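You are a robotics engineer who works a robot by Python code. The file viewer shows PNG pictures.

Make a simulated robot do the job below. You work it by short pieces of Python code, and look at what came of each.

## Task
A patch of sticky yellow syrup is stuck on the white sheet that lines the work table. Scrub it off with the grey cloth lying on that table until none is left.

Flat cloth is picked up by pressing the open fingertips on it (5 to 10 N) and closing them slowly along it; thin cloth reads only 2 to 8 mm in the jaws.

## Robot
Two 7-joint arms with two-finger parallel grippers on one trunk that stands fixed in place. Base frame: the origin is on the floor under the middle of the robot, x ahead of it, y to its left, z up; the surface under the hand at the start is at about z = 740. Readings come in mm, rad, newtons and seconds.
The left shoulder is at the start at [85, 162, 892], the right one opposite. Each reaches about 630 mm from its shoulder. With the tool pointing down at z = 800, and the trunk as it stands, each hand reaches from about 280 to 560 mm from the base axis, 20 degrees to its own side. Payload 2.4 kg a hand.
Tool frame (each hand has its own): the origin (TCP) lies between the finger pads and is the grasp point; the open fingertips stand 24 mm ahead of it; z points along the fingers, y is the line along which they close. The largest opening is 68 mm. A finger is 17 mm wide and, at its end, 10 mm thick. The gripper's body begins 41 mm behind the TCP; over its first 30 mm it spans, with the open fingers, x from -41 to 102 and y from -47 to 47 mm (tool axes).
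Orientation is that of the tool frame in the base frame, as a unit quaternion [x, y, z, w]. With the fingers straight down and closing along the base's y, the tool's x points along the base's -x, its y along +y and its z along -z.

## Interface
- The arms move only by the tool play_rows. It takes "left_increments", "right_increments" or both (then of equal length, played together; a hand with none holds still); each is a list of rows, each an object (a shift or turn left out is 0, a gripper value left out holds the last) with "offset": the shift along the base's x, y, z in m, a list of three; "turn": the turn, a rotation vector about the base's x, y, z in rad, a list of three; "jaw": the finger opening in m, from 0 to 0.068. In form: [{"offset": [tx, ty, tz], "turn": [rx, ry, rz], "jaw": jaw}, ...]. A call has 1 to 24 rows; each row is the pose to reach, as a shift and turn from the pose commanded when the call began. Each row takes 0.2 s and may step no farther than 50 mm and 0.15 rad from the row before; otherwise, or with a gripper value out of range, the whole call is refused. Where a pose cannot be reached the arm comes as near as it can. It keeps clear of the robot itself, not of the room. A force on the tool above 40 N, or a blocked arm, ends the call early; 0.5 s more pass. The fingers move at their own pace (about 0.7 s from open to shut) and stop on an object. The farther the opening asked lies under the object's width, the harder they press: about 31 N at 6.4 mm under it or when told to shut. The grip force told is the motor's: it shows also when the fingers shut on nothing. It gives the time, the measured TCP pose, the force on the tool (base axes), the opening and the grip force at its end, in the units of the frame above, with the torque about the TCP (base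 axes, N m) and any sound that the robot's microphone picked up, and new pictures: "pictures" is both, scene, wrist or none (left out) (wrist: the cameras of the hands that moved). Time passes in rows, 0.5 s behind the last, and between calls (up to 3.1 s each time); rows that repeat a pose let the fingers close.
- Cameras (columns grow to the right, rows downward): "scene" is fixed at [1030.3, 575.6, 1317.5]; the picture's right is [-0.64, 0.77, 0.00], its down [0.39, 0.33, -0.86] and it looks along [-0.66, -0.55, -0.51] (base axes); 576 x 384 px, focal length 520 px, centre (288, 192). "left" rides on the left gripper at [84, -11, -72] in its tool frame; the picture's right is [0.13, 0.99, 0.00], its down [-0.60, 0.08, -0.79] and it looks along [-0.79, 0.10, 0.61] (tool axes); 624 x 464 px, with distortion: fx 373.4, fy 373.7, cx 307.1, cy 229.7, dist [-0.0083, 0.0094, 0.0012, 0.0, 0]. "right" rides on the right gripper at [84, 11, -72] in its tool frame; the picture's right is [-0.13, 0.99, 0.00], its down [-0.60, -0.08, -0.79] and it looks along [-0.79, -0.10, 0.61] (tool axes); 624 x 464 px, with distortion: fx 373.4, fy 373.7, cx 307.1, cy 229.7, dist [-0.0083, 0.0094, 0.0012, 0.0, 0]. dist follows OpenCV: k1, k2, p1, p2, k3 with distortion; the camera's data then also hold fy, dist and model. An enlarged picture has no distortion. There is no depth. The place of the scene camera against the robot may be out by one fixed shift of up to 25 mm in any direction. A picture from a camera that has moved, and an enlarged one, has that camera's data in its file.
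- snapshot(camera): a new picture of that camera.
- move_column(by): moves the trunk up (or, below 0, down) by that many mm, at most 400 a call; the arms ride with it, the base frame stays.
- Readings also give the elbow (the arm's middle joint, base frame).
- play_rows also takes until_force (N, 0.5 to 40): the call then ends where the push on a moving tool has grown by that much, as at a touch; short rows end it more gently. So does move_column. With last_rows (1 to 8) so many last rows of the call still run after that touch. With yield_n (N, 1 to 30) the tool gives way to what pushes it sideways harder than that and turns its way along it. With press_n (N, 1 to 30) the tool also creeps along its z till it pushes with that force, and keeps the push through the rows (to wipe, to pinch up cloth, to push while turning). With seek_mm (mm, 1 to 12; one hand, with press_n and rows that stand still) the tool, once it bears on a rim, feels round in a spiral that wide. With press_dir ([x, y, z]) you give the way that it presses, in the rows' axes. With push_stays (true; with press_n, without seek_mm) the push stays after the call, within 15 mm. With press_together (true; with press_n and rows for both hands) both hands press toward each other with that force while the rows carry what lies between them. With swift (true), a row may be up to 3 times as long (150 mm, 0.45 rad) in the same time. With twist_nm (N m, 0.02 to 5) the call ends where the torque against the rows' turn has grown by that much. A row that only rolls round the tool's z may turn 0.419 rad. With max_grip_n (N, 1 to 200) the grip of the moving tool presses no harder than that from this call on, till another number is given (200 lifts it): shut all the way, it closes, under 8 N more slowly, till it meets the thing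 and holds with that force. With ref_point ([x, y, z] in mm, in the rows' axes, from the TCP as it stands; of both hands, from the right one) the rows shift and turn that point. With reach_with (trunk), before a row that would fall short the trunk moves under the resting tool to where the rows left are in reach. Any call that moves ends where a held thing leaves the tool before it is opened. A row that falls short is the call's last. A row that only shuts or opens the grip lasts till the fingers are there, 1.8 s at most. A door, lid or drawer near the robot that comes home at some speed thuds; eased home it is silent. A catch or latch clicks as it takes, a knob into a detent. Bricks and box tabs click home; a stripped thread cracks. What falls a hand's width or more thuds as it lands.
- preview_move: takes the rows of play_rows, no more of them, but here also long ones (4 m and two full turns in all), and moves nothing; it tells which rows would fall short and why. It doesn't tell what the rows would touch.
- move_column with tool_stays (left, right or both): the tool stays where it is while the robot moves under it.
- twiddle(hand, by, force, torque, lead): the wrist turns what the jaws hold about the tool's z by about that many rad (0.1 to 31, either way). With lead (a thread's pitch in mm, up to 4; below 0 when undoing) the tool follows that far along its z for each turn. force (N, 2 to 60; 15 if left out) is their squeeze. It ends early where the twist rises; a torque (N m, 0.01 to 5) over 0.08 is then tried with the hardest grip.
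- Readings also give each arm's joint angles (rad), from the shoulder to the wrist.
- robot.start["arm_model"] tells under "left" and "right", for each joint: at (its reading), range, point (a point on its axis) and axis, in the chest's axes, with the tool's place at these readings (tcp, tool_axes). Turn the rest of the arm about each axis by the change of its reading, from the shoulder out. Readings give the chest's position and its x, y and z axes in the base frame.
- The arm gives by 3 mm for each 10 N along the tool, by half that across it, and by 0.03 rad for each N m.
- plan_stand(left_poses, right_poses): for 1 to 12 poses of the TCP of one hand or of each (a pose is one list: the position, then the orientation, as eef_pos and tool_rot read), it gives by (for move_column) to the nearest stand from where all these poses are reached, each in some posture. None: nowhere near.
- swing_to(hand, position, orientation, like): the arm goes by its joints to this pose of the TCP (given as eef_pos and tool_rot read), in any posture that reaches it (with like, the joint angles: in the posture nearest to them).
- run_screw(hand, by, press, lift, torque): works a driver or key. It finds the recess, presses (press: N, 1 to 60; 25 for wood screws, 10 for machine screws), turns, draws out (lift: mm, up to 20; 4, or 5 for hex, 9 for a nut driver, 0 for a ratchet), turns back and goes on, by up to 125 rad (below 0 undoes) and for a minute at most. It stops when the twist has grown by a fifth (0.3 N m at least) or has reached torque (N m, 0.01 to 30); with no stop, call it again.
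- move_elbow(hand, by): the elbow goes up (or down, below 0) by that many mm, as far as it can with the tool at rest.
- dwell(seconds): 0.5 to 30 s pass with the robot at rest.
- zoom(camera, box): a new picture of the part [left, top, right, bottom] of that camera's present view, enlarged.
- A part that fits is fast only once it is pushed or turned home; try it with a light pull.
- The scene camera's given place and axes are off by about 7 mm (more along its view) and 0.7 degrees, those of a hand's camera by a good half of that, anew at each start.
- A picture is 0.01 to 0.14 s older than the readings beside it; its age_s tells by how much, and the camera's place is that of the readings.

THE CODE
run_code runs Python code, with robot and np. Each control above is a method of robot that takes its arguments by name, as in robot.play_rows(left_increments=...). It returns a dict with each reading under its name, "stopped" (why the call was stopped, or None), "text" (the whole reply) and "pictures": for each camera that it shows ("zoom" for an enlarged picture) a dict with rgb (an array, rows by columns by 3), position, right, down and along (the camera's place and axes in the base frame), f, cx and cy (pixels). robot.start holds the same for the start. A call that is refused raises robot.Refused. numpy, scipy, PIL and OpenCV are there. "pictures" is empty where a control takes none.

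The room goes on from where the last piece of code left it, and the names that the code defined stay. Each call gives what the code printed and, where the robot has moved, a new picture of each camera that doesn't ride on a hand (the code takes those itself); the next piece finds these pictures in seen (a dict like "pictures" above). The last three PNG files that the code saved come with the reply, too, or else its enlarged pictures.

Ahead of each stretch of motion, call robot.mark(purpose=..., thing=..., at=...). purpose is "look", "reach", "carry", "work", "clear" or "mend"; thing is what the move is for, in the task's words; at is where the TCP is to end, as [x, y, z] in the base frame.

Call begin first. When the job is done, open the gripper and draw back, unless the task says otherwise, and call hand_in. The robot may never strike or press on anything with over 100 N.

Request:
begin()

```text
The code runs in /workdir/runs/start0.
t: 0.0
left_eef_pos: [267.8, 283.5, 941.2]
left_tool_rot: [-0.002, 1.0, 0.001, -0.001]
left_wrist_force: [-1.1, -0.7, -0.3]
left_moment: [0.02, 0.0, 0.01]
left_finger_gap: 68.1
left_gripper_force: 0.1
left_joint angles: [0.496, 2.058, 0.407, 1.939, 2.293, -1.922, 0.55]
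left_elbow: [82.3, 367.7, 1015.7]
right_eef_pos: [320.0, 63.5, 1008.0]
right_tool_rot: [-0.001, 1.0, -0.001, 0.0]
right_wrist_force: [-0.8, -0.3, 0.2]
right_moment: [-0.02, 0.05, 0.01]
right_finger_gap: 68.0
right_gripper_force: 0.0
right_joint angles: [2.648, -0.072, -1.428, 1.007, -0.871, 2.007, -1.84]
right_elbow: [246.7, -119.2, 1067.6]
trunk travel left (down, up): [-110.0, 740.0]
chest position: [69.8, 2.2, 896.6]
chest axes: [[0.9629, -0.0008, -0.2699], [0.0002, 1.0, -0.0023], [0.2699, 0.0021, 0.9629]]
at 0 s; pictures: scene
```

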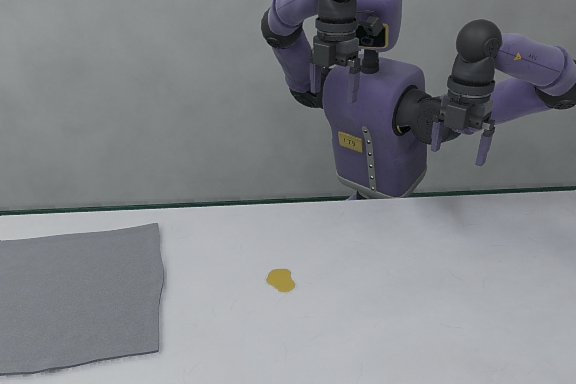

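```python
from PIL import Image
import cv2
print(robot.start.keys())
S=robot.snapshot(camera='scene')['pictures']['scene']
L=robot.snapshot(camera='left')['pictures']['left']
R=robot.snapshot(camera='right')['pictures']['right']
for p in (S,L,R): print({k:v for k,v in p.items() if k!='rgb'})
Image.fromarray(S['rgb']).resize((1728,1152),Image.LANCZOS).save('s.png')
Image.fromarray(L['rgb']).save('l.png')
Image.fromarray(R['rgb']).save('r.png')
def ray(p,u,v):
    if 'dist' in p and p['dist'] is not None:
        K=np.array([[p['f'],0,p['cx']],[0,p.get('fy',p['f']),p['cy']],[0,0,1]])
        x,y=cv2.undistortPoints(np.array([[[u,v]]],float),K,np.array(p['dist'],float))[0,0]
    else:
        x,y=(u-p['cx'])/p['f'],(v-p['cy'])/p['f']
    return np.array(p['along'])+x*np.array(p['right'])+y*np.array(p['down'])
def hit(p,u,v,z=740):
    d=ray(p,u,v);o=np.array(p['position']);return o+d*(z-o[2])/d[2]
for uv in [(281,280),(267,278),(295,286),(280,268),(285,292),(158,223),(159,351),(0,241),(0,374),(0,215),(575,190),(288,383),(575,383)]:
    print(uv,hit(S,*uv).round())
print(robot.start['arm_model'])
```

```text
dict_keys(['stopped', 'text', 't', 'left_eef_pos', 'left_tool_rot', 'left_wrist_force', 'left_moment', 'left_finger_gap', 'left_gripper_force', 'left_joint angles', 'left_elbow', 'right_eef_pos', 'right_tool_rot', 'right_wrist_force', 'right_moment', 'right_finger_gap', 'right_gripper_force', 'right_joint angles', 'right_elbow', 'trunk travel left (down, up)', 'chest position', 'chest axes', 'pictures', 'arm_model'])
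{'position': array([1030.3,  575.6, 1317.5]), 'right': array([-0.6429,  0.766 ,  0.    ]), 'down': array([ 0.3933,  0.3301, -0.8581]), 'along': array([-0.6573, -0.5516, -0.5135]), 'f': 519.6, 'cx': 288.0, 'cy': 192.0, 'age_s': 0.031}
{'position': array([ 183.4,  271.9, 1011.9]), 'right': array([-1.298e-01,  9.916e-01,  3.000e-04]), 'down': array([0.6052, 0.079 , 0.7921]), 'along': array([ 0.7854,  0.1029, -0.6104]), 'f': 373.4, 'cx': 307.1, 'cy': 229.7, 'fy': 373.7, 'dist': array([-0.0083,  0.0094,  0.0012,  0.    ,  0.    ]), 'model': 'radial', 'age_s': 0.038}
{'position': array([ 236.9,   74. , 1078.5]), 'right': array([ 1.311e-01,  9.913e-01, -2.000e-04]), 'down': array([ 0.6038, -0.0797,  0.7932]), 'along': array([ 0.7863, -0.1041, -0.6091]), 'f': 373.4, 'cx': 307.1, 'cy': 229.7, 'fy': 373.7, 'dist': array([-0.0083,  0.0094,  0.0012,  0.    ,  0.    ]), 'model': 'radial', 'age_s': 0.043}
(281, 280) [520. 132. 740.]
(267, 278) [531. 111. 740.]
(295, 286) [517. 160. 740.]
(280, 268) [497. 110. 740.]
(285, 292) [539. 157. 740.]
(158, 223) [ 547. -164.  740.]
(159, 351) [750.  99. 740.]
(0, 241) [ 774. -343.  740.]
(0, 374) [915. -35. 740.]
(0, 215) [ 733. -431.  740.]
(575, 190) [-117.  429.  740.]
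(288, 383) [673. 276. 740.]
(575, 383) [426. 571. 740.]
{'left': {'at': [0.4962, 2.05844, 0.40596, 1.93889, 2.29284, -1.92213, 0.55013], 'range': [[-1.15192, 2.96706], [-0.40143, 2.56563], [-2.56563, 2.56563], [0.03491, 2.51327], [-2.86234, 2.86234], [-2.00713, 2.00713], [-3.00197, 3.00197]], 'point': [[15.5, 99.1, -0.3], [15.4, 160.2, -0.2], [-0.7, 223.5, 29.5], [-21.8, 366.4, 118.2], [26.5, 351.5, 174.1], [128.1, 277.7, 256.4], [143.2, 278.0, 203.5]], 'axis': [[0.0006, -1.0, -0.0022], [0.877, -0.0005, 0.4804], [0.2257, -0.8824, -0.4129], [0.736, 0.4321, -0.5212], [-0.6767, 0.4913, -0.5484], [-0.5008, -0.8531, -0.1463], [-0.2738, -0.0042, 0.9618]], 'slides': [False, False, False, False, False, False, False], 'tcp': [173.6, 278.4, 96.7], 'tool_axes': [[-0.9618, -0.0014, -0.2738], [-0.0025, 1.0, 0.0037], [0.2738, 0.0042, -0.9618]]}, 'right': {'at': [2.64836, -0.07226, -1.42855, 1.00653, -0.87162, 2.00748, -1.84028], 'range': [[-1.15192, 2.96706], [-0.40143, 2.56563], [-2.56563, 2.56563], [0.03491, 2.51327], [-2.86234, 2.86234], [-2.00713, 2.00713], [-3.00197, 3.00197]], 'point': [[15.6, -103.1, -0.7], [15.6, -164.3, -0.9], [49.2, -159.2, 62.3], [123.4, -121.6, 210.0], [144.1, -72.2, 263.1], [161.5, 58.7, 334.5], [176.5, 58.9, 281.6]], 'axis': [[0.0006, -1.0, -0.0022], [0.8832, 0.0016, -0.469], [0.4678, 0.0705, 0.881], [-0.8694, -0.143, 0.473], [0.1156, 0.8719, 0.4759], [-0.9272, 0.2665, -0.2631], [0.2739, 0.0036, -0.9617]], 'slides': [False, False, False, False, False, False, False], 'tcp': [206.9, 59.3, 174.9], 'tool_axes': [[-0.9618, 0.0004, -0.2739], [-0.0006, 1.0, 0.0036], [0.2739, 0.0036, -0.9617]]}}
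at 0 s; pictures: s.png, l.png, r.png
```

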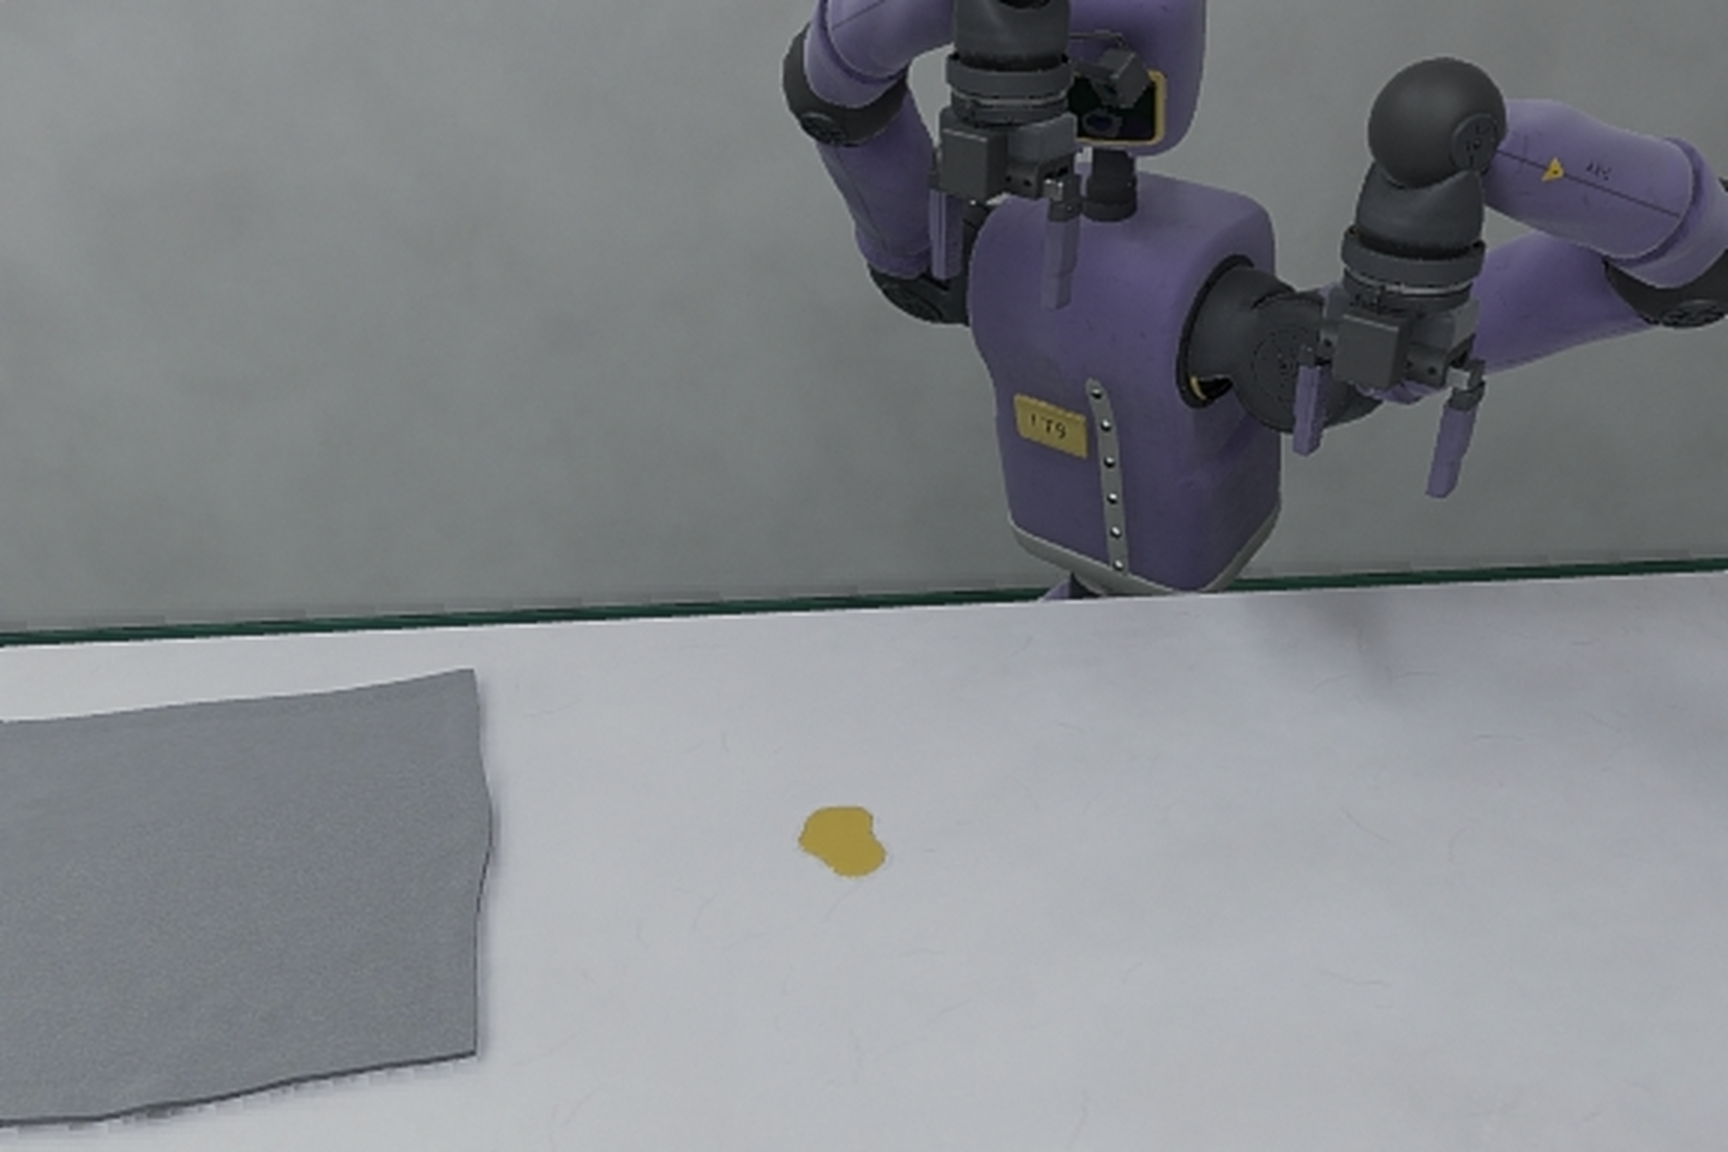

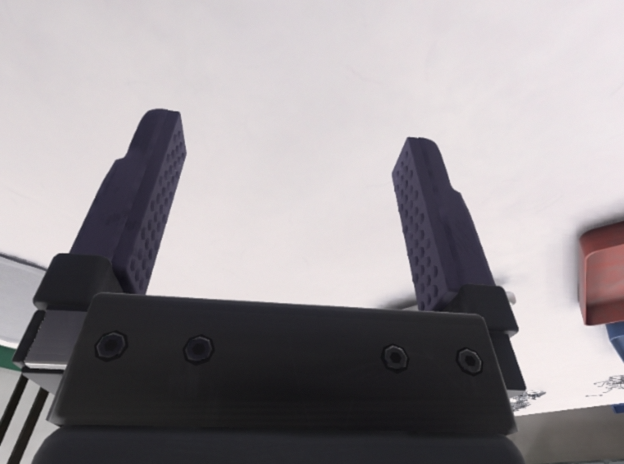

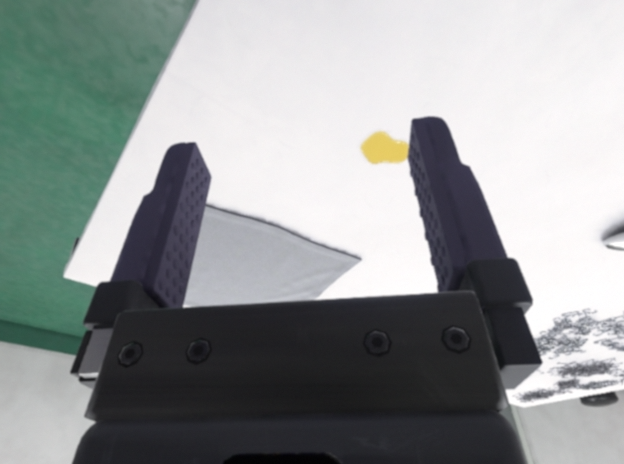

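```python
def tri(*obs):
    A=np.zeros((3,3));b=np.zeros(3)
    for p,u,v in obs:
        d=ray(p,u,v);d/=np.linalg.norm(d);M=np.eye(3)-np.outer(d,d);A+=M;b+=M@np.array(p['position'])
    x=np.linalg.solve(A,b)
    e=[]
    for p,u,v in obs:
        d=ray(p,u,v);d/=np.linalg.norm(d);e.append(np.linalg.norm(np.cross(d,x-p['position'])))
    return x.round(1),np.round(e,1)
print(tri((S,159,351),(R,361,259)))
print(tri((S,281,280),(R,385,148)))
for uv in [(361,259),(385,148),(361,148),(380,131),(380,164),(208,207),(65,275),(197,0),(320,297)]: print(uv,hit(R,*uv).round())
for x,y in [(520,130),(550,-150),(580,-150),(600,-130),(620,-100),(650,-80),(700,-100)]:
    try:
        r=robot.plan_stand(right_poses=[[x,y,764,0,1,0,0]])
        print(x,y,r['text'])
    except Exception as e: print(e)
z=robot.zoom(camera='scene',box=[0,200,240,384])
z2=robot.zoom(camera='scene',box=[235,250,331,314])
z3=robot.zoom(camera='right',box=[180,100,440,320])
```

```text
(array([752.3,  97.4, 744.7]), array([4.4, 4.4]))
(array([524.7, 129.6, 743.9]), array([5.1, 5.1]))
(361, 259) [765.  94. 740.]
(385, 148) [532. 126. 740.]
(361, 148) [528.  98. 740.]
(380, 131) [506. 120. 740.]
(380, 164) [556. 121. 740.]
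(208, 207) [ 605. -113.  740.]
(65, 275) [ 748. -426.  740.]
(197, 0) [352. -33. 740.]
(320, 297) [890.  13. 740.]
520 130 by: None
550 -150 by: None
580 -150 by: None
600 -130 by: None
620 -100 by: None
650 -80 by: None
700 -100 by: None
at 0 s; pictures: scene, 012_zoom.png, 013_zoom.png, 014_zoom.png
```

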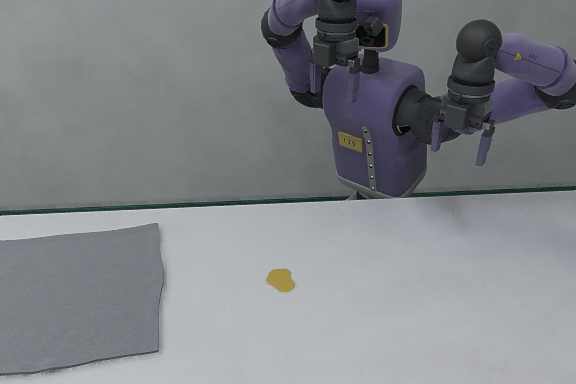

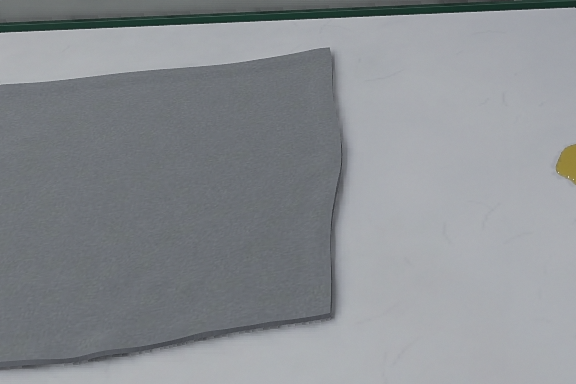

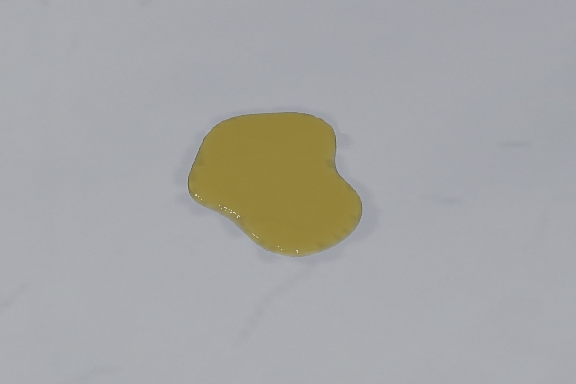

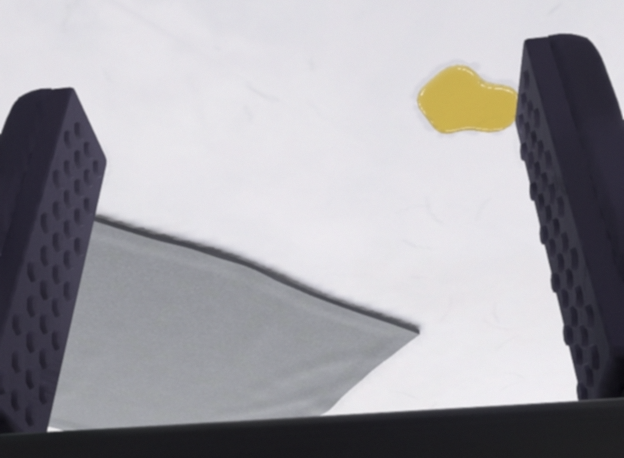

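```python
from scipy.spatial.transform import Rotation as Rot
Rd=Rot.from_quat([0,1,0,0])
def ori(lean,az,yaw=0):
    # yaw about vertical, then lean fingers outward toward azimuth az
    a=np.radians(az)
    ax=np.array([np.sin(a),-np.cos(a),0])
    return Rot.from_rotvec(ax*np.radians(lean))*Rot.from_euler('z',yaw,degrees=True)*Rd
print(ori(30,0).apply([0,0,1]))
for hand,pts in (('right',[(450,-150),(500,-150),(525,130),(570,-160),(600,-160),(630,-160),(660,-150),(700,-130)]),('left',[(525,130),(560,130),(620,-120)])):
  for x,y in pts:
    sh=np.array([85,162 if hand=='left' else -162])
    az=np.degrees(np.arctan2(y-sh[1],x-sh[0]))
    out=[]
    for lean in (0,10,20,30,40,50):
        r=robot.plan_stand(**{hand+'_poses':[[x,y,764]+list(ori(lean,az,az).as_quat())]})
        out.append(r['by'])
    print(hand,x,y,out)
p0=np.array(robot.start['right_eef_pos'])
for tgt in ([590,-160,764],[525,130,764]):
    r=robot.preview_move(right_increments=[{'offset':list((np.array(tgt)-p0)/1000)}])
    print(r['text'])
```

```text
[ 0.5        0.        -0.8660254]
right 450 -150 [0.0, 0.0, 0.0, 0.0, 0.0, 0.0]
right 500 -150 [0.0, 0.0, 0.0, 0.0, 0.0, 0.0]
right 525 130 [None, None, None, None, -100.0, -100.0]
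right 570 -160 [None, None, -100.0, -100.0, -100.0, 0.0]
right 600 -160 [None, None, None, -100.0, -100.0, -100.0]
right 630 -160 [None, None, None, None, -100.0, -100.0]
right 660 -150 [None, None, None, None, None, -100.0]
right 700 -130 [None, None, None, None, None, None]
left 525 130 [-100.0, 0.0, -100.0, 0.0, 0.0, 0.0]
left 560 130 [None, None, -100.0, -100.0, 0.0, 0.0]
left 620 -120 [None, None, None, None, None, None]
right hand would fall short: row 1 (row 1: joint 7 at its end (1 is at the shoulder); short by 80.0 mm and 0.0 rad; no clear posture reaches the last pose from here; it does with the tool turned by [0.0, -0.524, 0.0] rad about the base axes; with reach_with the robot looks for a place from which the rows are in reach)
right hand would fall short: row 1 (row 1: joint 2 at its end (1 is at the shoulder); short by 135.0 mm and 0.0 rad; no clear posture reaches the last pose from here; with reach_with the robot looks for a place from which the rows are in reach)
at 0 s; pictures: scene
```

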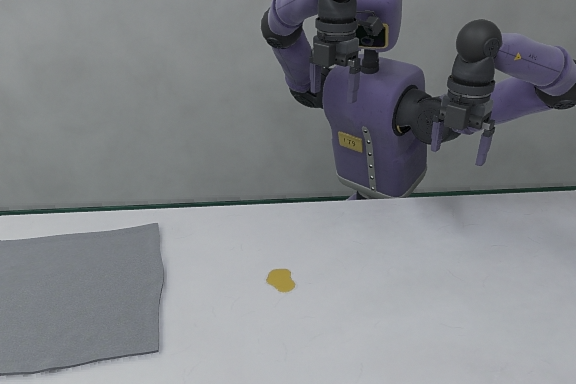

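```python
from scipy.optimize import least_squares
AM=robot.start['arm_model']
CP=np.array(robot.start['chest position']);CA=np.array(robot.start['chest axes']).T
def fk(hand,q,CP=CP,CA=CA):
    m=AM[hand];Rm=np.eye(3);t=np.zeros(3);pts=[]
    for i in range(7):
        p=np.array(m['point'][i]);a=np.array(m['axis'][i]);a=a/np.linalg.norm(a)
        pts.append(CP+CA@(Rm@p+t))
        Ri=Rot.from_rotvec(a*(q[i]-m['at'][i])).as_matrix()
        t=Rm@(p-Ri@p)+t;Rm=Rm@Ri
    return CP+CA@(Rm@np.array(m['tcp'])+t),Rot.from_matrix(CA@Rm@np.array(m['tool_axes']).T),np.array(pts)
q0=np.array(robot.start['right_joint angles'])
p,r,pts=fk('right',q0);print(p,r.as_quat(),pts.round())
def ik(hand,p,r,qs,w=0.0):
    rg=np.array(AM[hand]['range'])
    def f(q):
        a,b,_=fk(hand,q)
        mar=np.minimum(q-rg[:,0],rg[:,1]-q)
        return np.r_[a-p,300*(b*r.inv()).as_rotvec(),w*np.maximum(0,0.6-mar)**2,0.01*(q-qs)]
    s=least_squares(f,np.clip(qs,rg[:,0]+1e-3,rg[:,1]-1e-3),bounds=(rg[:,0],rg[:,1]),max_nfev=80)
    return s.x,np.linalg.norm(s.fun[:6])
qs=np.array([1.8,0.1,-1.4,0.8,-1.5,1.0,0.0])
for qs in (np.array([1.8,0.1,-1.4,0.8,-1.5,1.0,0.0]),):
  for tgt,combos in (((600,-155,762),[(25,0),(30,0),(35,0),(40,0),(40,30)]),((625,-150,762),[(35,0),(40,0),(45,0),(45,20)]),((525,130,762),[(35,45),(40,45),(40,60),(45,45),(45,60),(50,45)]),((550,160,762),[(40,45),(45,45),(45,60),(50,45),(50,60),(55,50)])):
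    for lean,az in combos:
        q,e=ik('right',np.array(tgt),ori(lean,az,az+180),qs,2.0)
        print(tgt,lean,az,q.round(2),round(e,1),fk('right',q)[2][3].round())
def proj(p,X):
    d=X-np.array(p['position']);z=d@p['along'];return p['cx']+p['f']*(d@p['right'])/z,p['cy']+p.get('fy',p['f'])*(d@p['down'])/z,z
def top(p,x0=0,x1=1300,y0=-550,y1=1000,s=2,z=742):
    xs=np.arange(x1,x0,-s);ys=np.arange(y1,y0,-s)
    X=np.stack(list(np.meshgrid(xs,ys,indexing='ij'))+[np.full((len(xs),len(ys)),z)],-1).astype(float)
    u,v,zz=proj(p,X);u[zz<=0]=-10
    im=cv2.remap(np.ascontiguousarray(p['rgb']),u.astype('f'),v.astype('f'),cv2.INTER_LINEAR)
    for x in range(int(np.ceil(x0/100))*100,x1,100):
        cv2.line(im,(0,int((x1-x)/s)),(im.shape[1],int((x1-x)/s)),(255,0,0),1);cv2.putText(im,str(x),(2,int((x1-x)/s)-2),0,0.4,(0,0,255))
    for y in range(int(np.ceil(y0/100))*100,y1,100):
        cv2.line(im,(int((y1-y)/s),0),(int((y1-y)/s),im.shape[0]),(255,0,0),1);cv2.putText(im,str(y),(int((y1-y)/s)+2,12),0,0.4,(0,0,255))
    return im
for n,p in (('ts',S),('tl',L),('tr',R)): Image.fromarray(top(p)).save(n+'.png')
```

```text
[ 316.11586128   61.79143925 1009.01122514] [3.45407517e-05 9.99997941e-01 1.09579051e-03 1.70769884e-03] [[  85. -101.  892.]
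 [  85. -162.  892.]
 [ 134. -157.  944.]
 [ 245. -119. 1066.]
 [ 280.  -70. 1111.]
 [ 316.   61. 1175.]
 [ 316.   62. 1120.]]
(600, -155, 762) 25 0 [ 1.89  0.35 -1.6   0.77 -1.71  1.21  0.45] 0.0 [ 318. -221.  904.]
(600, -155, 762) 30 0 [ 1.88  0.44 -1.59  0.95 -1.81  1.14  0.57] 0.0 [ 312. -241.  901.]
(600, -155, 762) 35 0 [ 1.87  0.51 -1.6   1.09 -1.91  1.07  0.68] 0.0 [ 306. -255.  897.]
(600, -155, 762) 40 0 [ 1.87  0.56 -1.65  1.2  -2.    0.99  0.8 ] 0.0 [ 301. -267.  897.]
(600, -155, 762) 40 30 [ 1.76  0.6  -1.43  1.04 -1.6   0.93 -0.12] 0.0 [ 296. -276.  880.]
(625, -150, 762) 35 0 [ 1.86  0.35 -1.6   0.78 -1.82  1.02  0.51] 0.0 [ 318. -219.  897.]
(625, -150, 762) 40 0 [ 1.87  0.42 -1.65  0.94 -1.91  0.94  0.66] 0.0 [ 313. -236.  896.]
(625, -150, 762) 45 0 [ 1.87  0.48 -1.69  1.06 -2.03  0.87  0.8 ] 0.0 [ 309. -249.  895.]
(625, -150, 762) 45 20 [ 1.77  0.53 -1.49  0.97 -1.73  0.8   0.13] 0.0 [ 304. -261.  880.]
(525, 130, 762) 35 45 [ 1.86 -0.1  -1.57  0.92 -1.72  0.99  0.28] 0.0 [ 320. -112.  896.]
(525, 130, 762) 40 45 [ 1.83 -0.03 -1.57  1.05 -1.82  0.91  0.38] 0.0 [ 323. -128.  890.]
(525, 130, 762) 40 60 [ 1.83 -0.04 -1.57  0.92 -1.5   0.87 -0.12] 0.0 [ 323. -127.  890.]
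(525, 130, 762) 45 45 [ 1.8   0.02 -1.57  1.15 -1.93  0.83  0.48] 0.0 [ 324. -141.  884.]
(525, 130, 762) 45 60 [ 1.81  0.03 -1.57  1.02 -1.55  0.77 -0.07] 0.0 [ 324. -143.  884.]
(525, 130, 762) 50 45 [ 1.81  0.07 -1.62  1.24 -2.03  0.72  0.6 ] 0.0 [ 325. -152.  883.]
(550, 160, 762) 40 45 [ 1.83 -0.38 -1.57  0.39 -1.56  0.87 -0.02] 0.0 [297. -50. 890.]
(550, 160, 762) 45 45 [ 1.81 -0.23 -1.57  0.68 -1.72  0.77  0.18] 0.0 [311. -82. 884.]
(550, 160, 762) 45 60 [ 1.81 -0.35 -1.57  0.3  -1.21  0.84 -0.55] 0.1 [300. -55. 885.]
(550, 160, 762) 50 45 [ 1.78 -0.16 -1.57  0.83 -1.86  0.69  0.32] 0.0 [316. -99. 878.]
(550, 160, 762) 50 60 [ 1.78 -0.2  -1.57  0.6  -1.31  0.7  -0.4 ] 0.0 [314. -90. 879.]
(550, 160, 762) 55 50 [ 1.75 -0.09 -1.57  0.89 -1.82  0.57  0.21] 0.0 [ 319. -114.  870.]
at 0 s; pictures: ts.png, tl.png, tr.png
```

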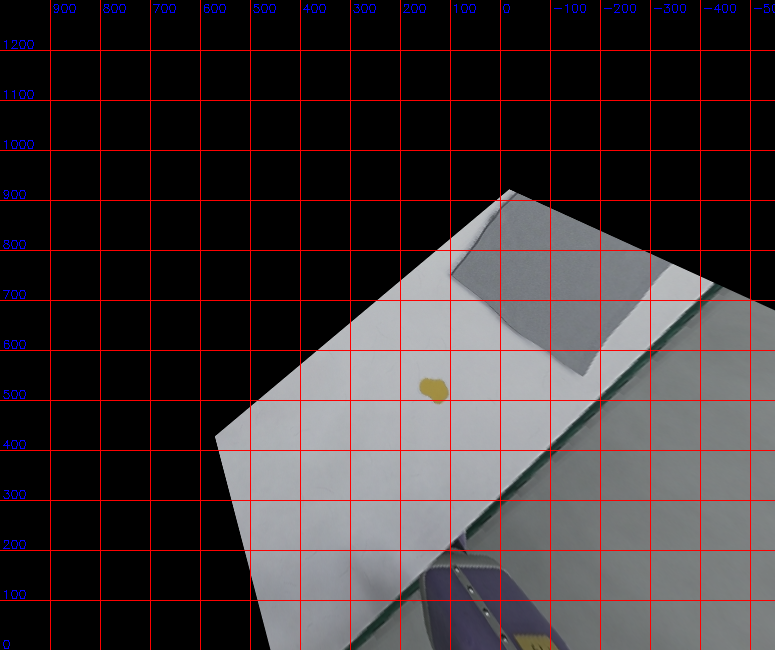

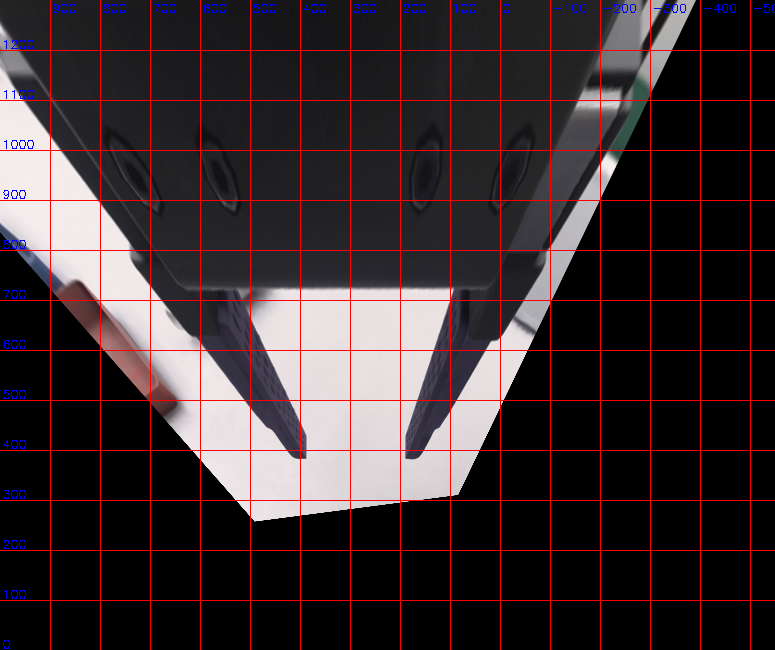

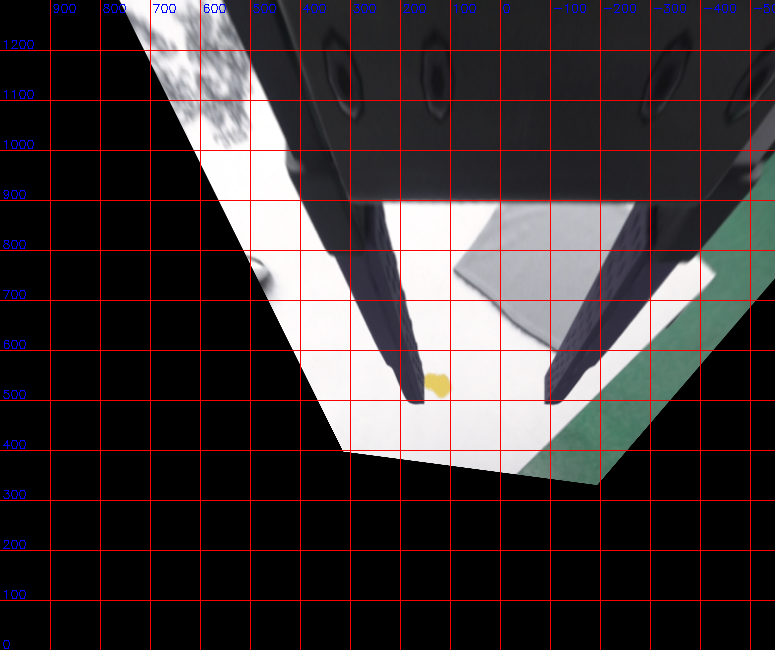

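```python
for (x,y,z),azs in (((605,-150,762),[0]),((620,-148,762),[0]),((635,-148,762),[0]),((515,120,762),[35,45]),((535,155,762),[35,45]),((550,130,762),[35,45]),((545,170,762),[35,45])):
  for az in azs:
    out=[]
    for lean in (25,30,35,40,45,50):
        out.append(robot.plan_stand(right_poses=[[x,y,z]+list(ori(lean,az,az+180).as_quat())])['by'])
    print(x,y,az,out)
for x,y in ((525,130),(550,130),(560,130)):
    print('left',x,y,[robot.plan_stand(left_poses=[[x,y,762]+list(ori(l,0,180).as_quat())])['by'] for l in (0,10,20,30)])
```

```text
605 -150 0 [None, -100.0, -100.0, -100.0, -100.0, -100.0]
620 -148 0 [None, None, -100.0, -100.0, -100.0, -100.0]
635 -148 0 [None, None, None, -100.0, -100.0, -100.0]
515 120 35 [None, -100.0, -100.0, -100.0, -100.0, -100.0]
515 120 45 [None, -100.0, -100.0, -100.0, -100.0, -100.0]
535 155 35 [None, None, None, -100.0, -100.0, -100.0]
535 155 45 [None, None, None, -100.0, -100.0, -100.0]
550 130 35 [None, None, None, -100.0, -100.0, -100.0]
550 130 45 [None, None, None, -100.0, -100.0, -100.0]
545 170 35 [None, None, None, None, -100.0, -100.0]
545 170 45 [None, None, None, None, None, -100.0]
left 525 130 [-100.0, -100.0, -100.0, 0.0]
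left 550 130 [None, -100.0, -100.0, -100.0]
left 560 130 [None, None, -100.0, -100.0]
at 0 s; pictures: scene
```

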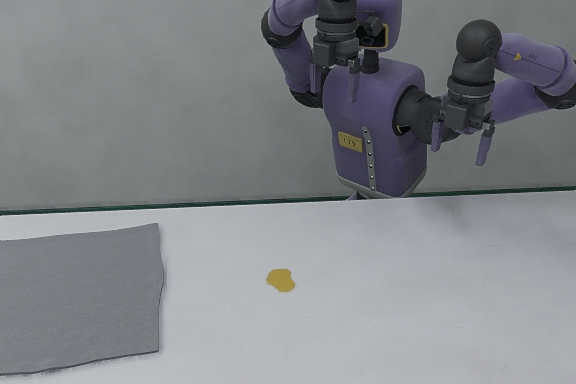

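```python
r0=Rot.from_quat(robot.start['right_tool_rot'])
def row(p,r,pb,rb,jaw=None):
    d={'offset':[float(v) for v in (np.array(p)-pb)/1000],'turn':[float(v) for v in (r*rb.inv()).as_rotvec()]}
    if jaw is not None:d['jaw']=jaw
    return d
qh,e=ik('right',np.array([590,-150,830]),ori(35,0,180),qs,2.0);print(qh.round(2),e)
path=[fk('right',q0+(qh-q0)*s)[:2] for s in (0.25,0.5,0.75,1)]
for p,r in path:print(p.round(),r.apply([0,0,1]).round(2))
path+= [((605,-150,765),ori(30,0,180)),((620,-148,765),ori(35,0,180)),((580,0,790),ori(38,20,200)),((515,120,765),ori(40,40,220)),((535,155,765),ori(40,40,220)),((550,130,765),ori(40,40,220)),((490,100,765),ori(40,40,220))]
r=robot.preview_move(right_increments=[row(p,r,p0,r0) for p,r in path]);print(r['text'])
```

```text
[ 2.03  0.51 -1.59  1.13 -1.82  1.21  0.66] 6.957620356135882e-06
[403.  35. 982.] [ 0.14  0.14 -0.98]
[484. -11. 941.] [ 0.3   0.18 -0.94]
[549. -75. 889.] [ 0.46  0.12 -0.88]
[ 590. -150.  830.] [ 0.57 -0.   -0.82]
right hand would fall short: row 4, 7 (row 4: the arm is stretched; short by 82.0 mm and 4.398 rad; another posture of the arm reaches the last pose; with reach_with the robot looks for a place from which the rows are in reach)
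at 0 s; pictures: scene
```

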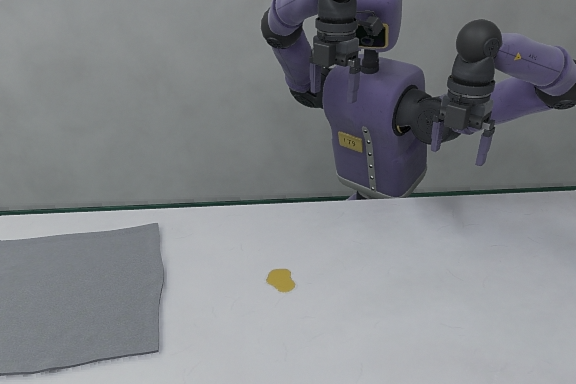

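```python
def rows_of(path,pb,rb):
    out=[];prev=np.zeros(3)
    for it in path:
        d=row(it[0],it[1],pb,rb,it[2] if len(it)>2 else None)
        v=np.array(d['turn']);n=np.linalg.norm(v)
        if n>1e-6:
            v2=v*(n-2*np.pi)/n
            if np.linalg.norm(v2-prev)<np.linalg.norm(v-prev):v=v2
        prev=v;d['turn']=[float(a) for a in v];out.append(d)
    return out
print(robot.preview_move(right_increments=rows_of(path,p0,r0))['text'])
for lean in (25,30,35,40):
  for x in (605,620,635,650):
    t=robot.preview_move(right_increments=rows_of(path[:4]+[((x,-150,762),ori(lean,0,180))],p0,r0))['text'];print(lean,x,t[:130])
for lean in (30,35,40,45):
  for xy in ((515,120),(535,155),(550,170)):
    t=robot.preview_move(right_increments=rows_of(path[:7]+[(xy+(762,),ori(lean,38,218))],p0,r0))['text'];print(lean,xy,t[:130])
```

```text
every row is in reach
25 605 every row is in reach
25 620 right hand would fall short: row 5 (row 5: the arm is stretched; short by 5.0 mm and 0.017 rad; the last pose is in reach with the
25 635 right hand would fall short: row 5 (row 5: the arm is stretched; short by 19.0 mm and 0.035 rad; no clear posture reaches the last
25 650 right hand would fall short: row 5 (row 5: the arm is stretched; short by 34.0 mm and 0.07 rad; no clear posture reaches the last 
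30 605 every row is in reach
30 620 every row is in reach
30 635 right hand would fall short: row 5 (row 5: the arm is stretched; short by 5.0 mm and 0.0 rad; the last pose is in reach with the t
30 650 right hand would fall short: row 5 (row 5: the arm is stretched; short by 26.0 mm and 0.017 rad; no clear posture reaches the last
35 605 every row is in reach
35 620 every row is in reach
35 635 every row is in reach
35 650 right hand would fall short: row 5 (row 5: the arm is stretched; short by 10.0 mm and 0.0 rad; the last pose is in reach with the 
40 605 every row is in reach
40 620 every row is in reach
40 635 every row is in reach
40 650 every row is in reach
30 (515, 120) every row is in reach
30 (535, 155) right hand would fall short: row 8 (row 8: joint 2 at its end (1 is at the shoulder); short by 9.0 mm and 0.017 rad; the last pose
30 (550, 170) right hand would fall short: row 8 (row 8: joint 2 at its end (1 is at the shoulder); short by 47.0 mm and 0.087 rad; no clear pos
35 (515, 120) every row is in reach
35 (535, 155) every row is in reach
35 (550, 170) right hand would fall short: row 8 (row 8: joint 2 at its end (1 is at the shoulder); short by 23.0 mm and 0.035 rad; no clear pos
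40 (515, 120) every row is in reach
40 (535, 155) every row is in reach
40 (550, 170) every row is in reach
45 (515, 120) every row is in reach
45 (535, 155) every row is in reach
45 (550, 170) every row is in reach
at 0 s; pictures: scene
```

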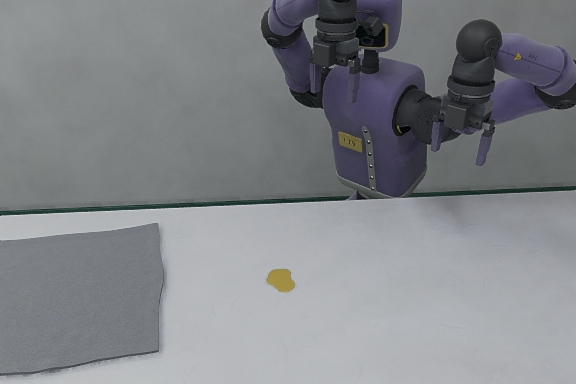

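```python
Rg=ori(35,0,180);ph=np.array([620,-148,790.])
v=np.array(rows_of(path[:4],p0,r0)[-1]['turn']);print(v)
rows=[]
for i in range(1,25):
    s=i/24
    se=0.5*s+0.5*(3*s*s-2*s**3)
    sxy=1-(1-se)**1.25
    p=p0+(ph-p0)*np.array([sxy,sxy,se])
    rows.append({'offset':list((p-p0)/1000),'turn':list(v*s),'jaw':0.068})
t=robot.preview_move(right_increments=rows)['text'];print(t)
def show(r):
    print(r['stopped'],'t',r['t'],'p',r['right_eef_pos'],'F',r['right_wrist_force'],'M',r['right_moment'],'gap',r['right_finger_gap'],r['right_gripper_force'],'q',r['right_joint angles'],'elbow',r['right_elbow'])
if t.startswith('every'):
    robot.mark(purpose='reach',thing='grey cloth',at=[620,-148,766])
    r=robot.play_rows(right_increments=rows,pictures='wrist');print(r['text'])
    W=r['pictures']['right'];Image.fromarray(W['rgb']).save('w.png')
    Image.fromarray(top(W,450,800,-350,50,0.5)).save('tw.png')
```

```text
[ 9.45449354e-01 -2.05313393e-03 -2.99858227e+00]
every row is in reach
t: 5.3
left_eef_pos: [267.8, 283.1, 941.5]
left_tool_rot: [-0.002, 1.0, 0.0, -0.001]
left_wrist_force: [0.3, 0.4, 0.2]
left_moment: [-0.01, -0.02, -0.02]
left_finger_gap: 68.1
left_gripper_force: 0.1
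left_joint angles: [0.503, 2.053, 0.403, 1.941, 2.292, -1.927, 0.552]
left_elbow: [80.3, 368.7, 1013.8]
right_eef_pos: [622.0, -147.1, 788.4]
right_tool_rot: [0.954, 0.0, 0.299, 0.002]
right_wrist_force: [0.0, 0.5, -0.3]
right_moment: [-0.03, -0.02, 0.0]
right_finger_gap: 68.0
right_gripper_force: 0.1
right_joint angles: [2.136, 0.333, -2.117, 0.883, -1.391, 0.881, 0.572]
right_elbow: [313.1, -220.1, 948.2]
right joints allow a turn about the tool's z of: [2.443, -3.491]
trunk travel left (down, up): [-110.0, 740.0]
chest position: [72.7, 0.5, 897.7]
chest axes: [[0.9627, -0.0003, -0.2707], [0.0, 1.0, -0.0012], [0.2707, 0.0012, 0.9627]]
at 5 s; pictures: scene, w.png, tw.png
```

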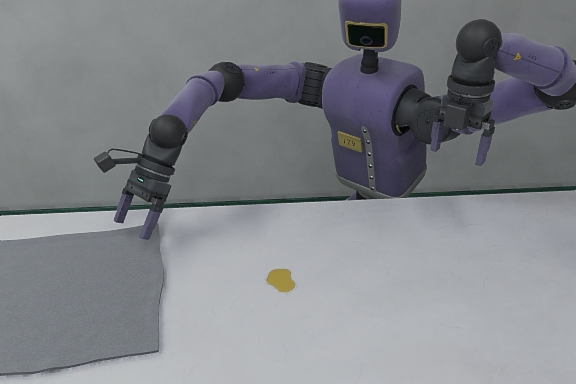

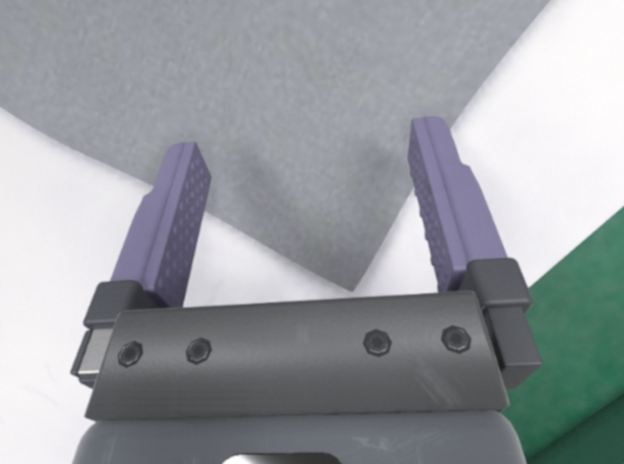

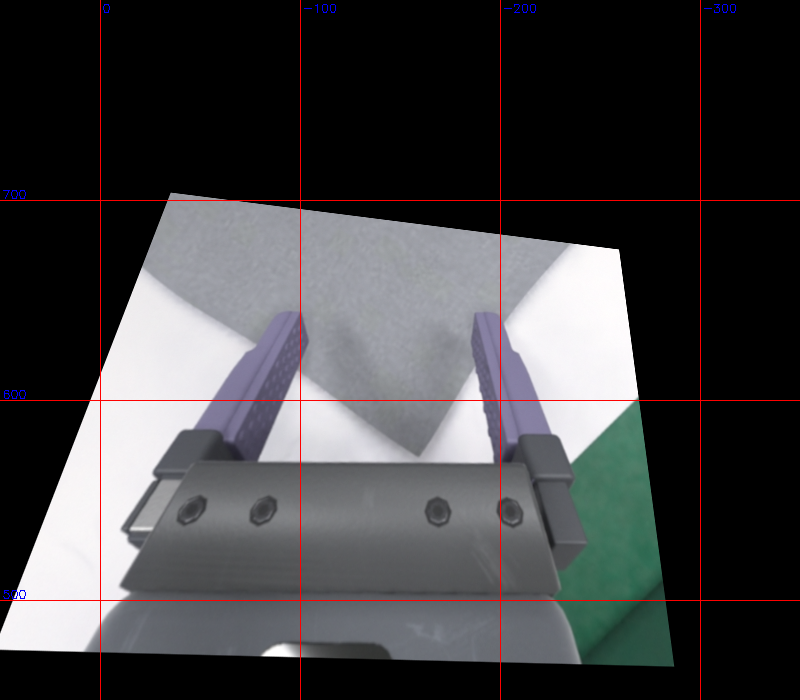

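```python
S1=seen['scene']
print(tri((S,158.3,223),(W,353,291)))
pc=np.array(r['right_eef_pos']);rc=Rot.from_quat(r['right_tool_rot'])
Z=robot.zoom(camera='scene',box=[90,180,186,244])['pictures']['zoom']
im=Z['rgb'].copy()
for sy in (-1,1):
  for x in (-8.5,8.5):
    for y in (34,44):
        u,v,_=proj(Z,pc+rc.apply([x,sy*y,24]));cv2.circle(im,(int(u),int(v)),2,(255,0,0),-1)
Image.fromarray(im).resize((1152,768)).save('z.png')
im=W['rgb'].copy()
for sy in (-1,1):
  for x in (-8.5,8.5):
    for y in (34,44):
        u,v,_=proj(W,pc+rc.apply([x,sy*y,24]));cv2.circle(im,(int(u),int(v)),2,(255,0,0),-1)
Image.fromarray(im).save('w.png')
Z2=robot.zoom(camera='scene',box=[415,110,511,174])['pictures']['zoom']
im=Z2['rgb'].copy()
pl=np.array(r['left_eef_pos']);rl=Rot.from_quat(r['left_tool_rot'])
for sy in (-1,1):
  for x in (-8.5,8.5):
    for y in (34,44):
        u,v,_=proj(Z2,pl+rl.apply([x,sy*y,24]));cv2.circle(im,(int(u),int(v)),2,(255,0,0),-1)
Image.fromarray(im).resize((1152,768)).save('z2.png')
for z in (735,742):
  print([hit(W,*uv,z).round() for uv in [(353,291),(207,211),(0,107),(412,190),(452,127),(552,0)]])
```

```text
(array([ 560.9, -157.3,  742.4]), array([10.3, 10.3]))
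[array([ 568., -160.,  735.]), array([613., -97., 735.]), array([667., -14., 735.]), array([ 614., -188.,  735.]), array([ 639., -205.,  735.]), array([ 680., -240.,  735.])]
[array([ 572., -160.,  742.]), array([ 615., -100.,  742.]), array([667., -21., 742.]), array([ 616., -187.,  742.]), array([ 639., -203.,  742.]), array([ 679., -236.,  742.])]
at 5 s; pictures: z.png, w.png, z2.png
```

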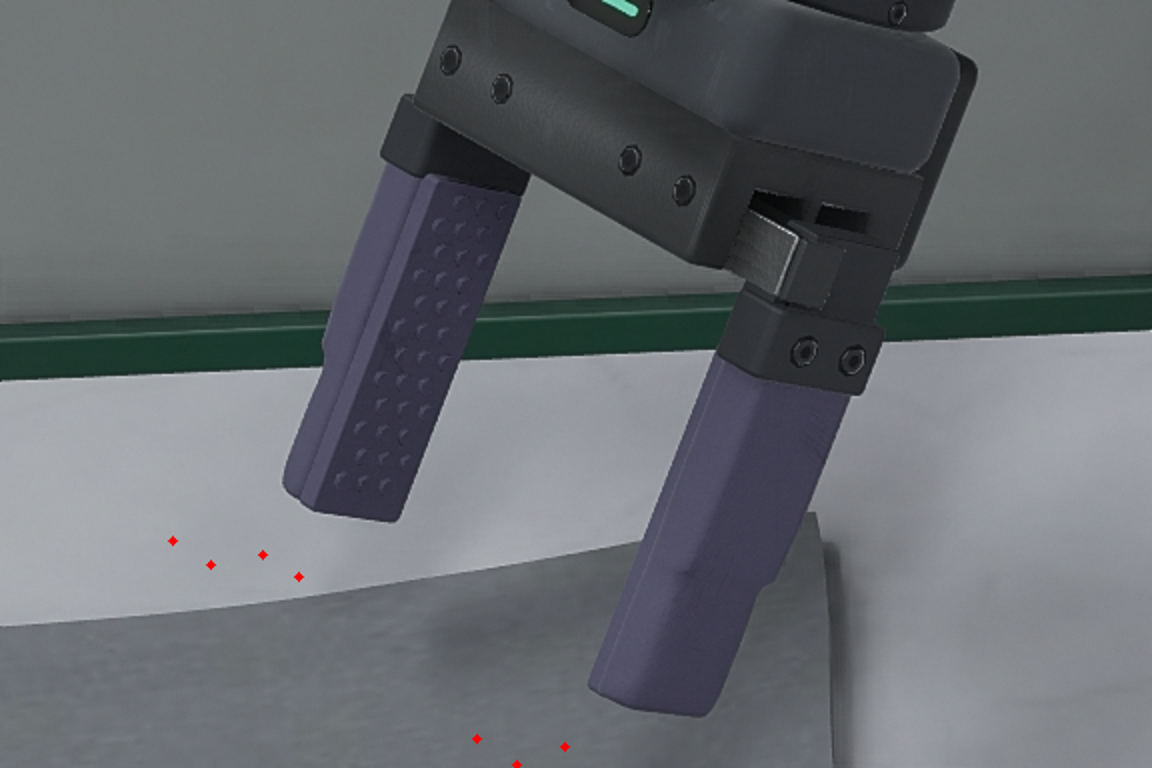

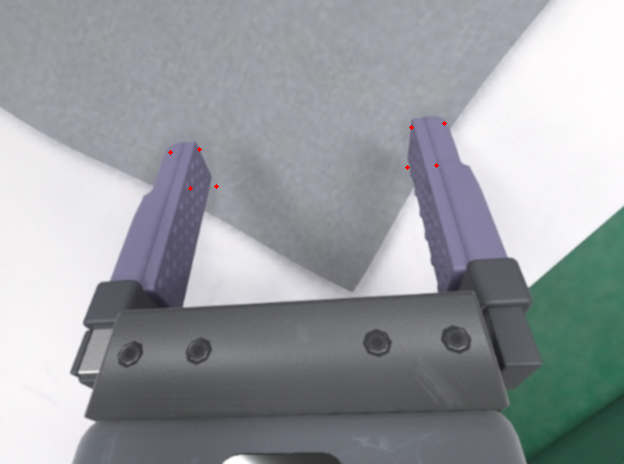

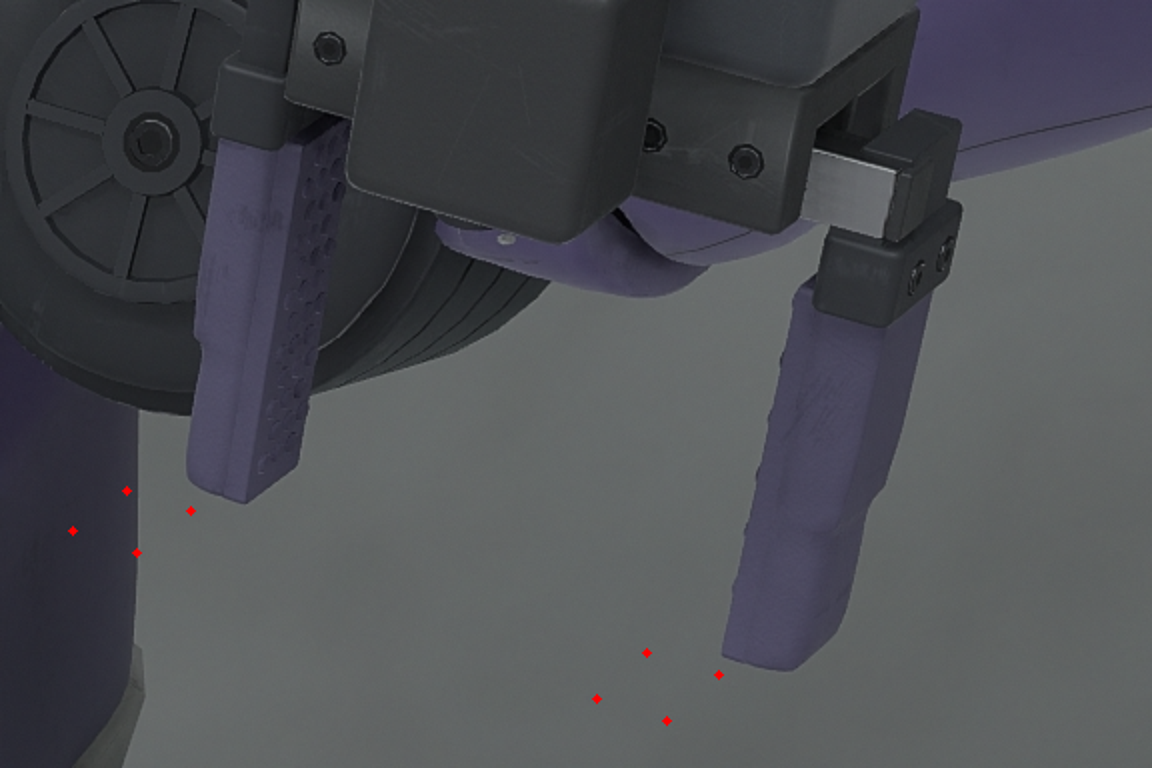

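```python
def hitS(u,v,z=740): return hit(S,u-8.8,v+4.3,z)
print(tri((S,158.3-8.8,223+4.3),(W,353,291)),tri((S,281-8.8,280+4.3),(R,386,148)))
print([hitS(*uv).round() for uv in [(281,280),(266.5,280),(295,285),(281,268.5),(285,292.5)]])
def cur(r): return np.array(r['right_eef_pos']),Rot.from_quat(r['right_tool_rot'])
def slerp(a,b,s): return Rot.from_rotvec((b*a.inv()).as_rotvec()*s)*a
pb,rb=ph.copy(),Rg
Rg2=ori(40,5,185)
path2=[]
for s in (1/3,2/3,1):
    path2.append((pb+(np.array([637,-140,779])-pb)*s,slerp(rb,Rg2,s)))
for z in np.arange(776.5,750,-2.5): path2.append(((637,-140,z),Rg2))
rows=rows_of(path2,pb,rb)
t=robot.preview_move(right_increments=rows)['text'];print(t)
if t.startswith('every'):
    robot.mark(purpose='reach',thing='grey cloth',at=[637,-140,766])
    r=robot.play_rows(right_increments=rows,until_force=4,pictures='wrist');show(r)
    W=r['pictures']['right'];Image.fromarray(W['rgb']).save('w.png')
    Z=robot.zoom(camera='scene',box=[80,190,176,254])['pictures']['zoom'];Image.fromarray(Z['rgb']).save('z.png')
```

```text
(array([ 571.5, -159.3,  744.1]), array([1.4, 1.4])) (array([535. , 126.8, 737. ]), array([1.1, 1.1]))
[array([538., 128., 740.]), array([553., 109., 740.]), array([532., 154., 740.]), array([516., 108., 740.]), array([556., 153., 740.])]
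every row is in reach
stopped in row 10 (right hand): the force on the tool changed by as much as was asked; the commanded pose now lies on the row's line, as far along as the tool got t 8.1 p [640.2, -140.5, 767.7] F [-0.1, -0.3, 3.8] M [0.02, -0.02, -0.05] gap 68.0 0.0 q [2.032, 0.305, -2.084, 0.789, -1.41, 0.738, 0.461] elbow [321.1, -212.3, 920.7]
at 8 s; pictures: scene, w.png, z.png
```

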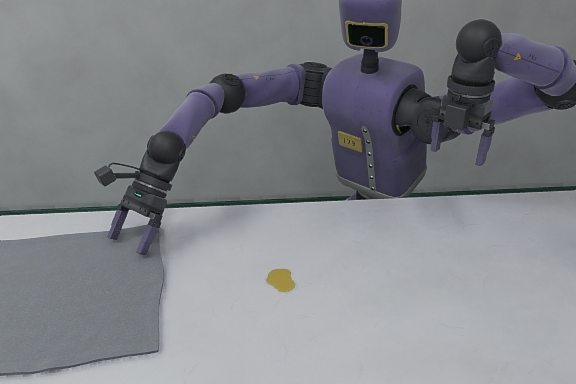

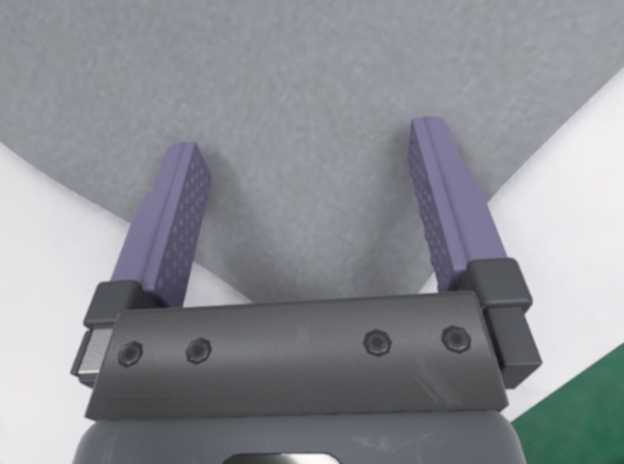

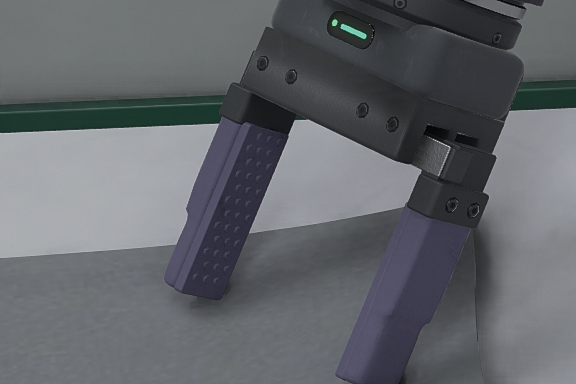

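```python
robot.mark(purpose='reach',thing='grey cloth',at=[639,-140,766])
jaws=[0.068]*3+list(np.linspace(0.064,0.012,14))+[0.0,0.0,0.0]
r=robot.play_rows(right_increments=[{'jaw':float(j)} for j in jaws],press_n=8,press_dir=[0,0,-1],pictures='wrist');show(r)
W=r['pictures']['right'];Image.fromarray(W['rgb']).save('w.png')
Z=robot.zoom(camera='scene',box=[60,195,204,291])['pictures']['zoom'];Image.fromarray(Z['rgb']).save('z.png')
```

```text
None t 13.1 p [638.6, -140.1, 766.4] F [1.4, 0.8, 9.4] M [0.04, -0.1, -0.02] gap 4.4 30.6 q [2.033, 0.314, -2.091, 0.808, -1.424, 0.721, 0.483] elbow [315.7, -213.8, 926.0]
at 13 s; pictures: scene, w.png, z.png
```

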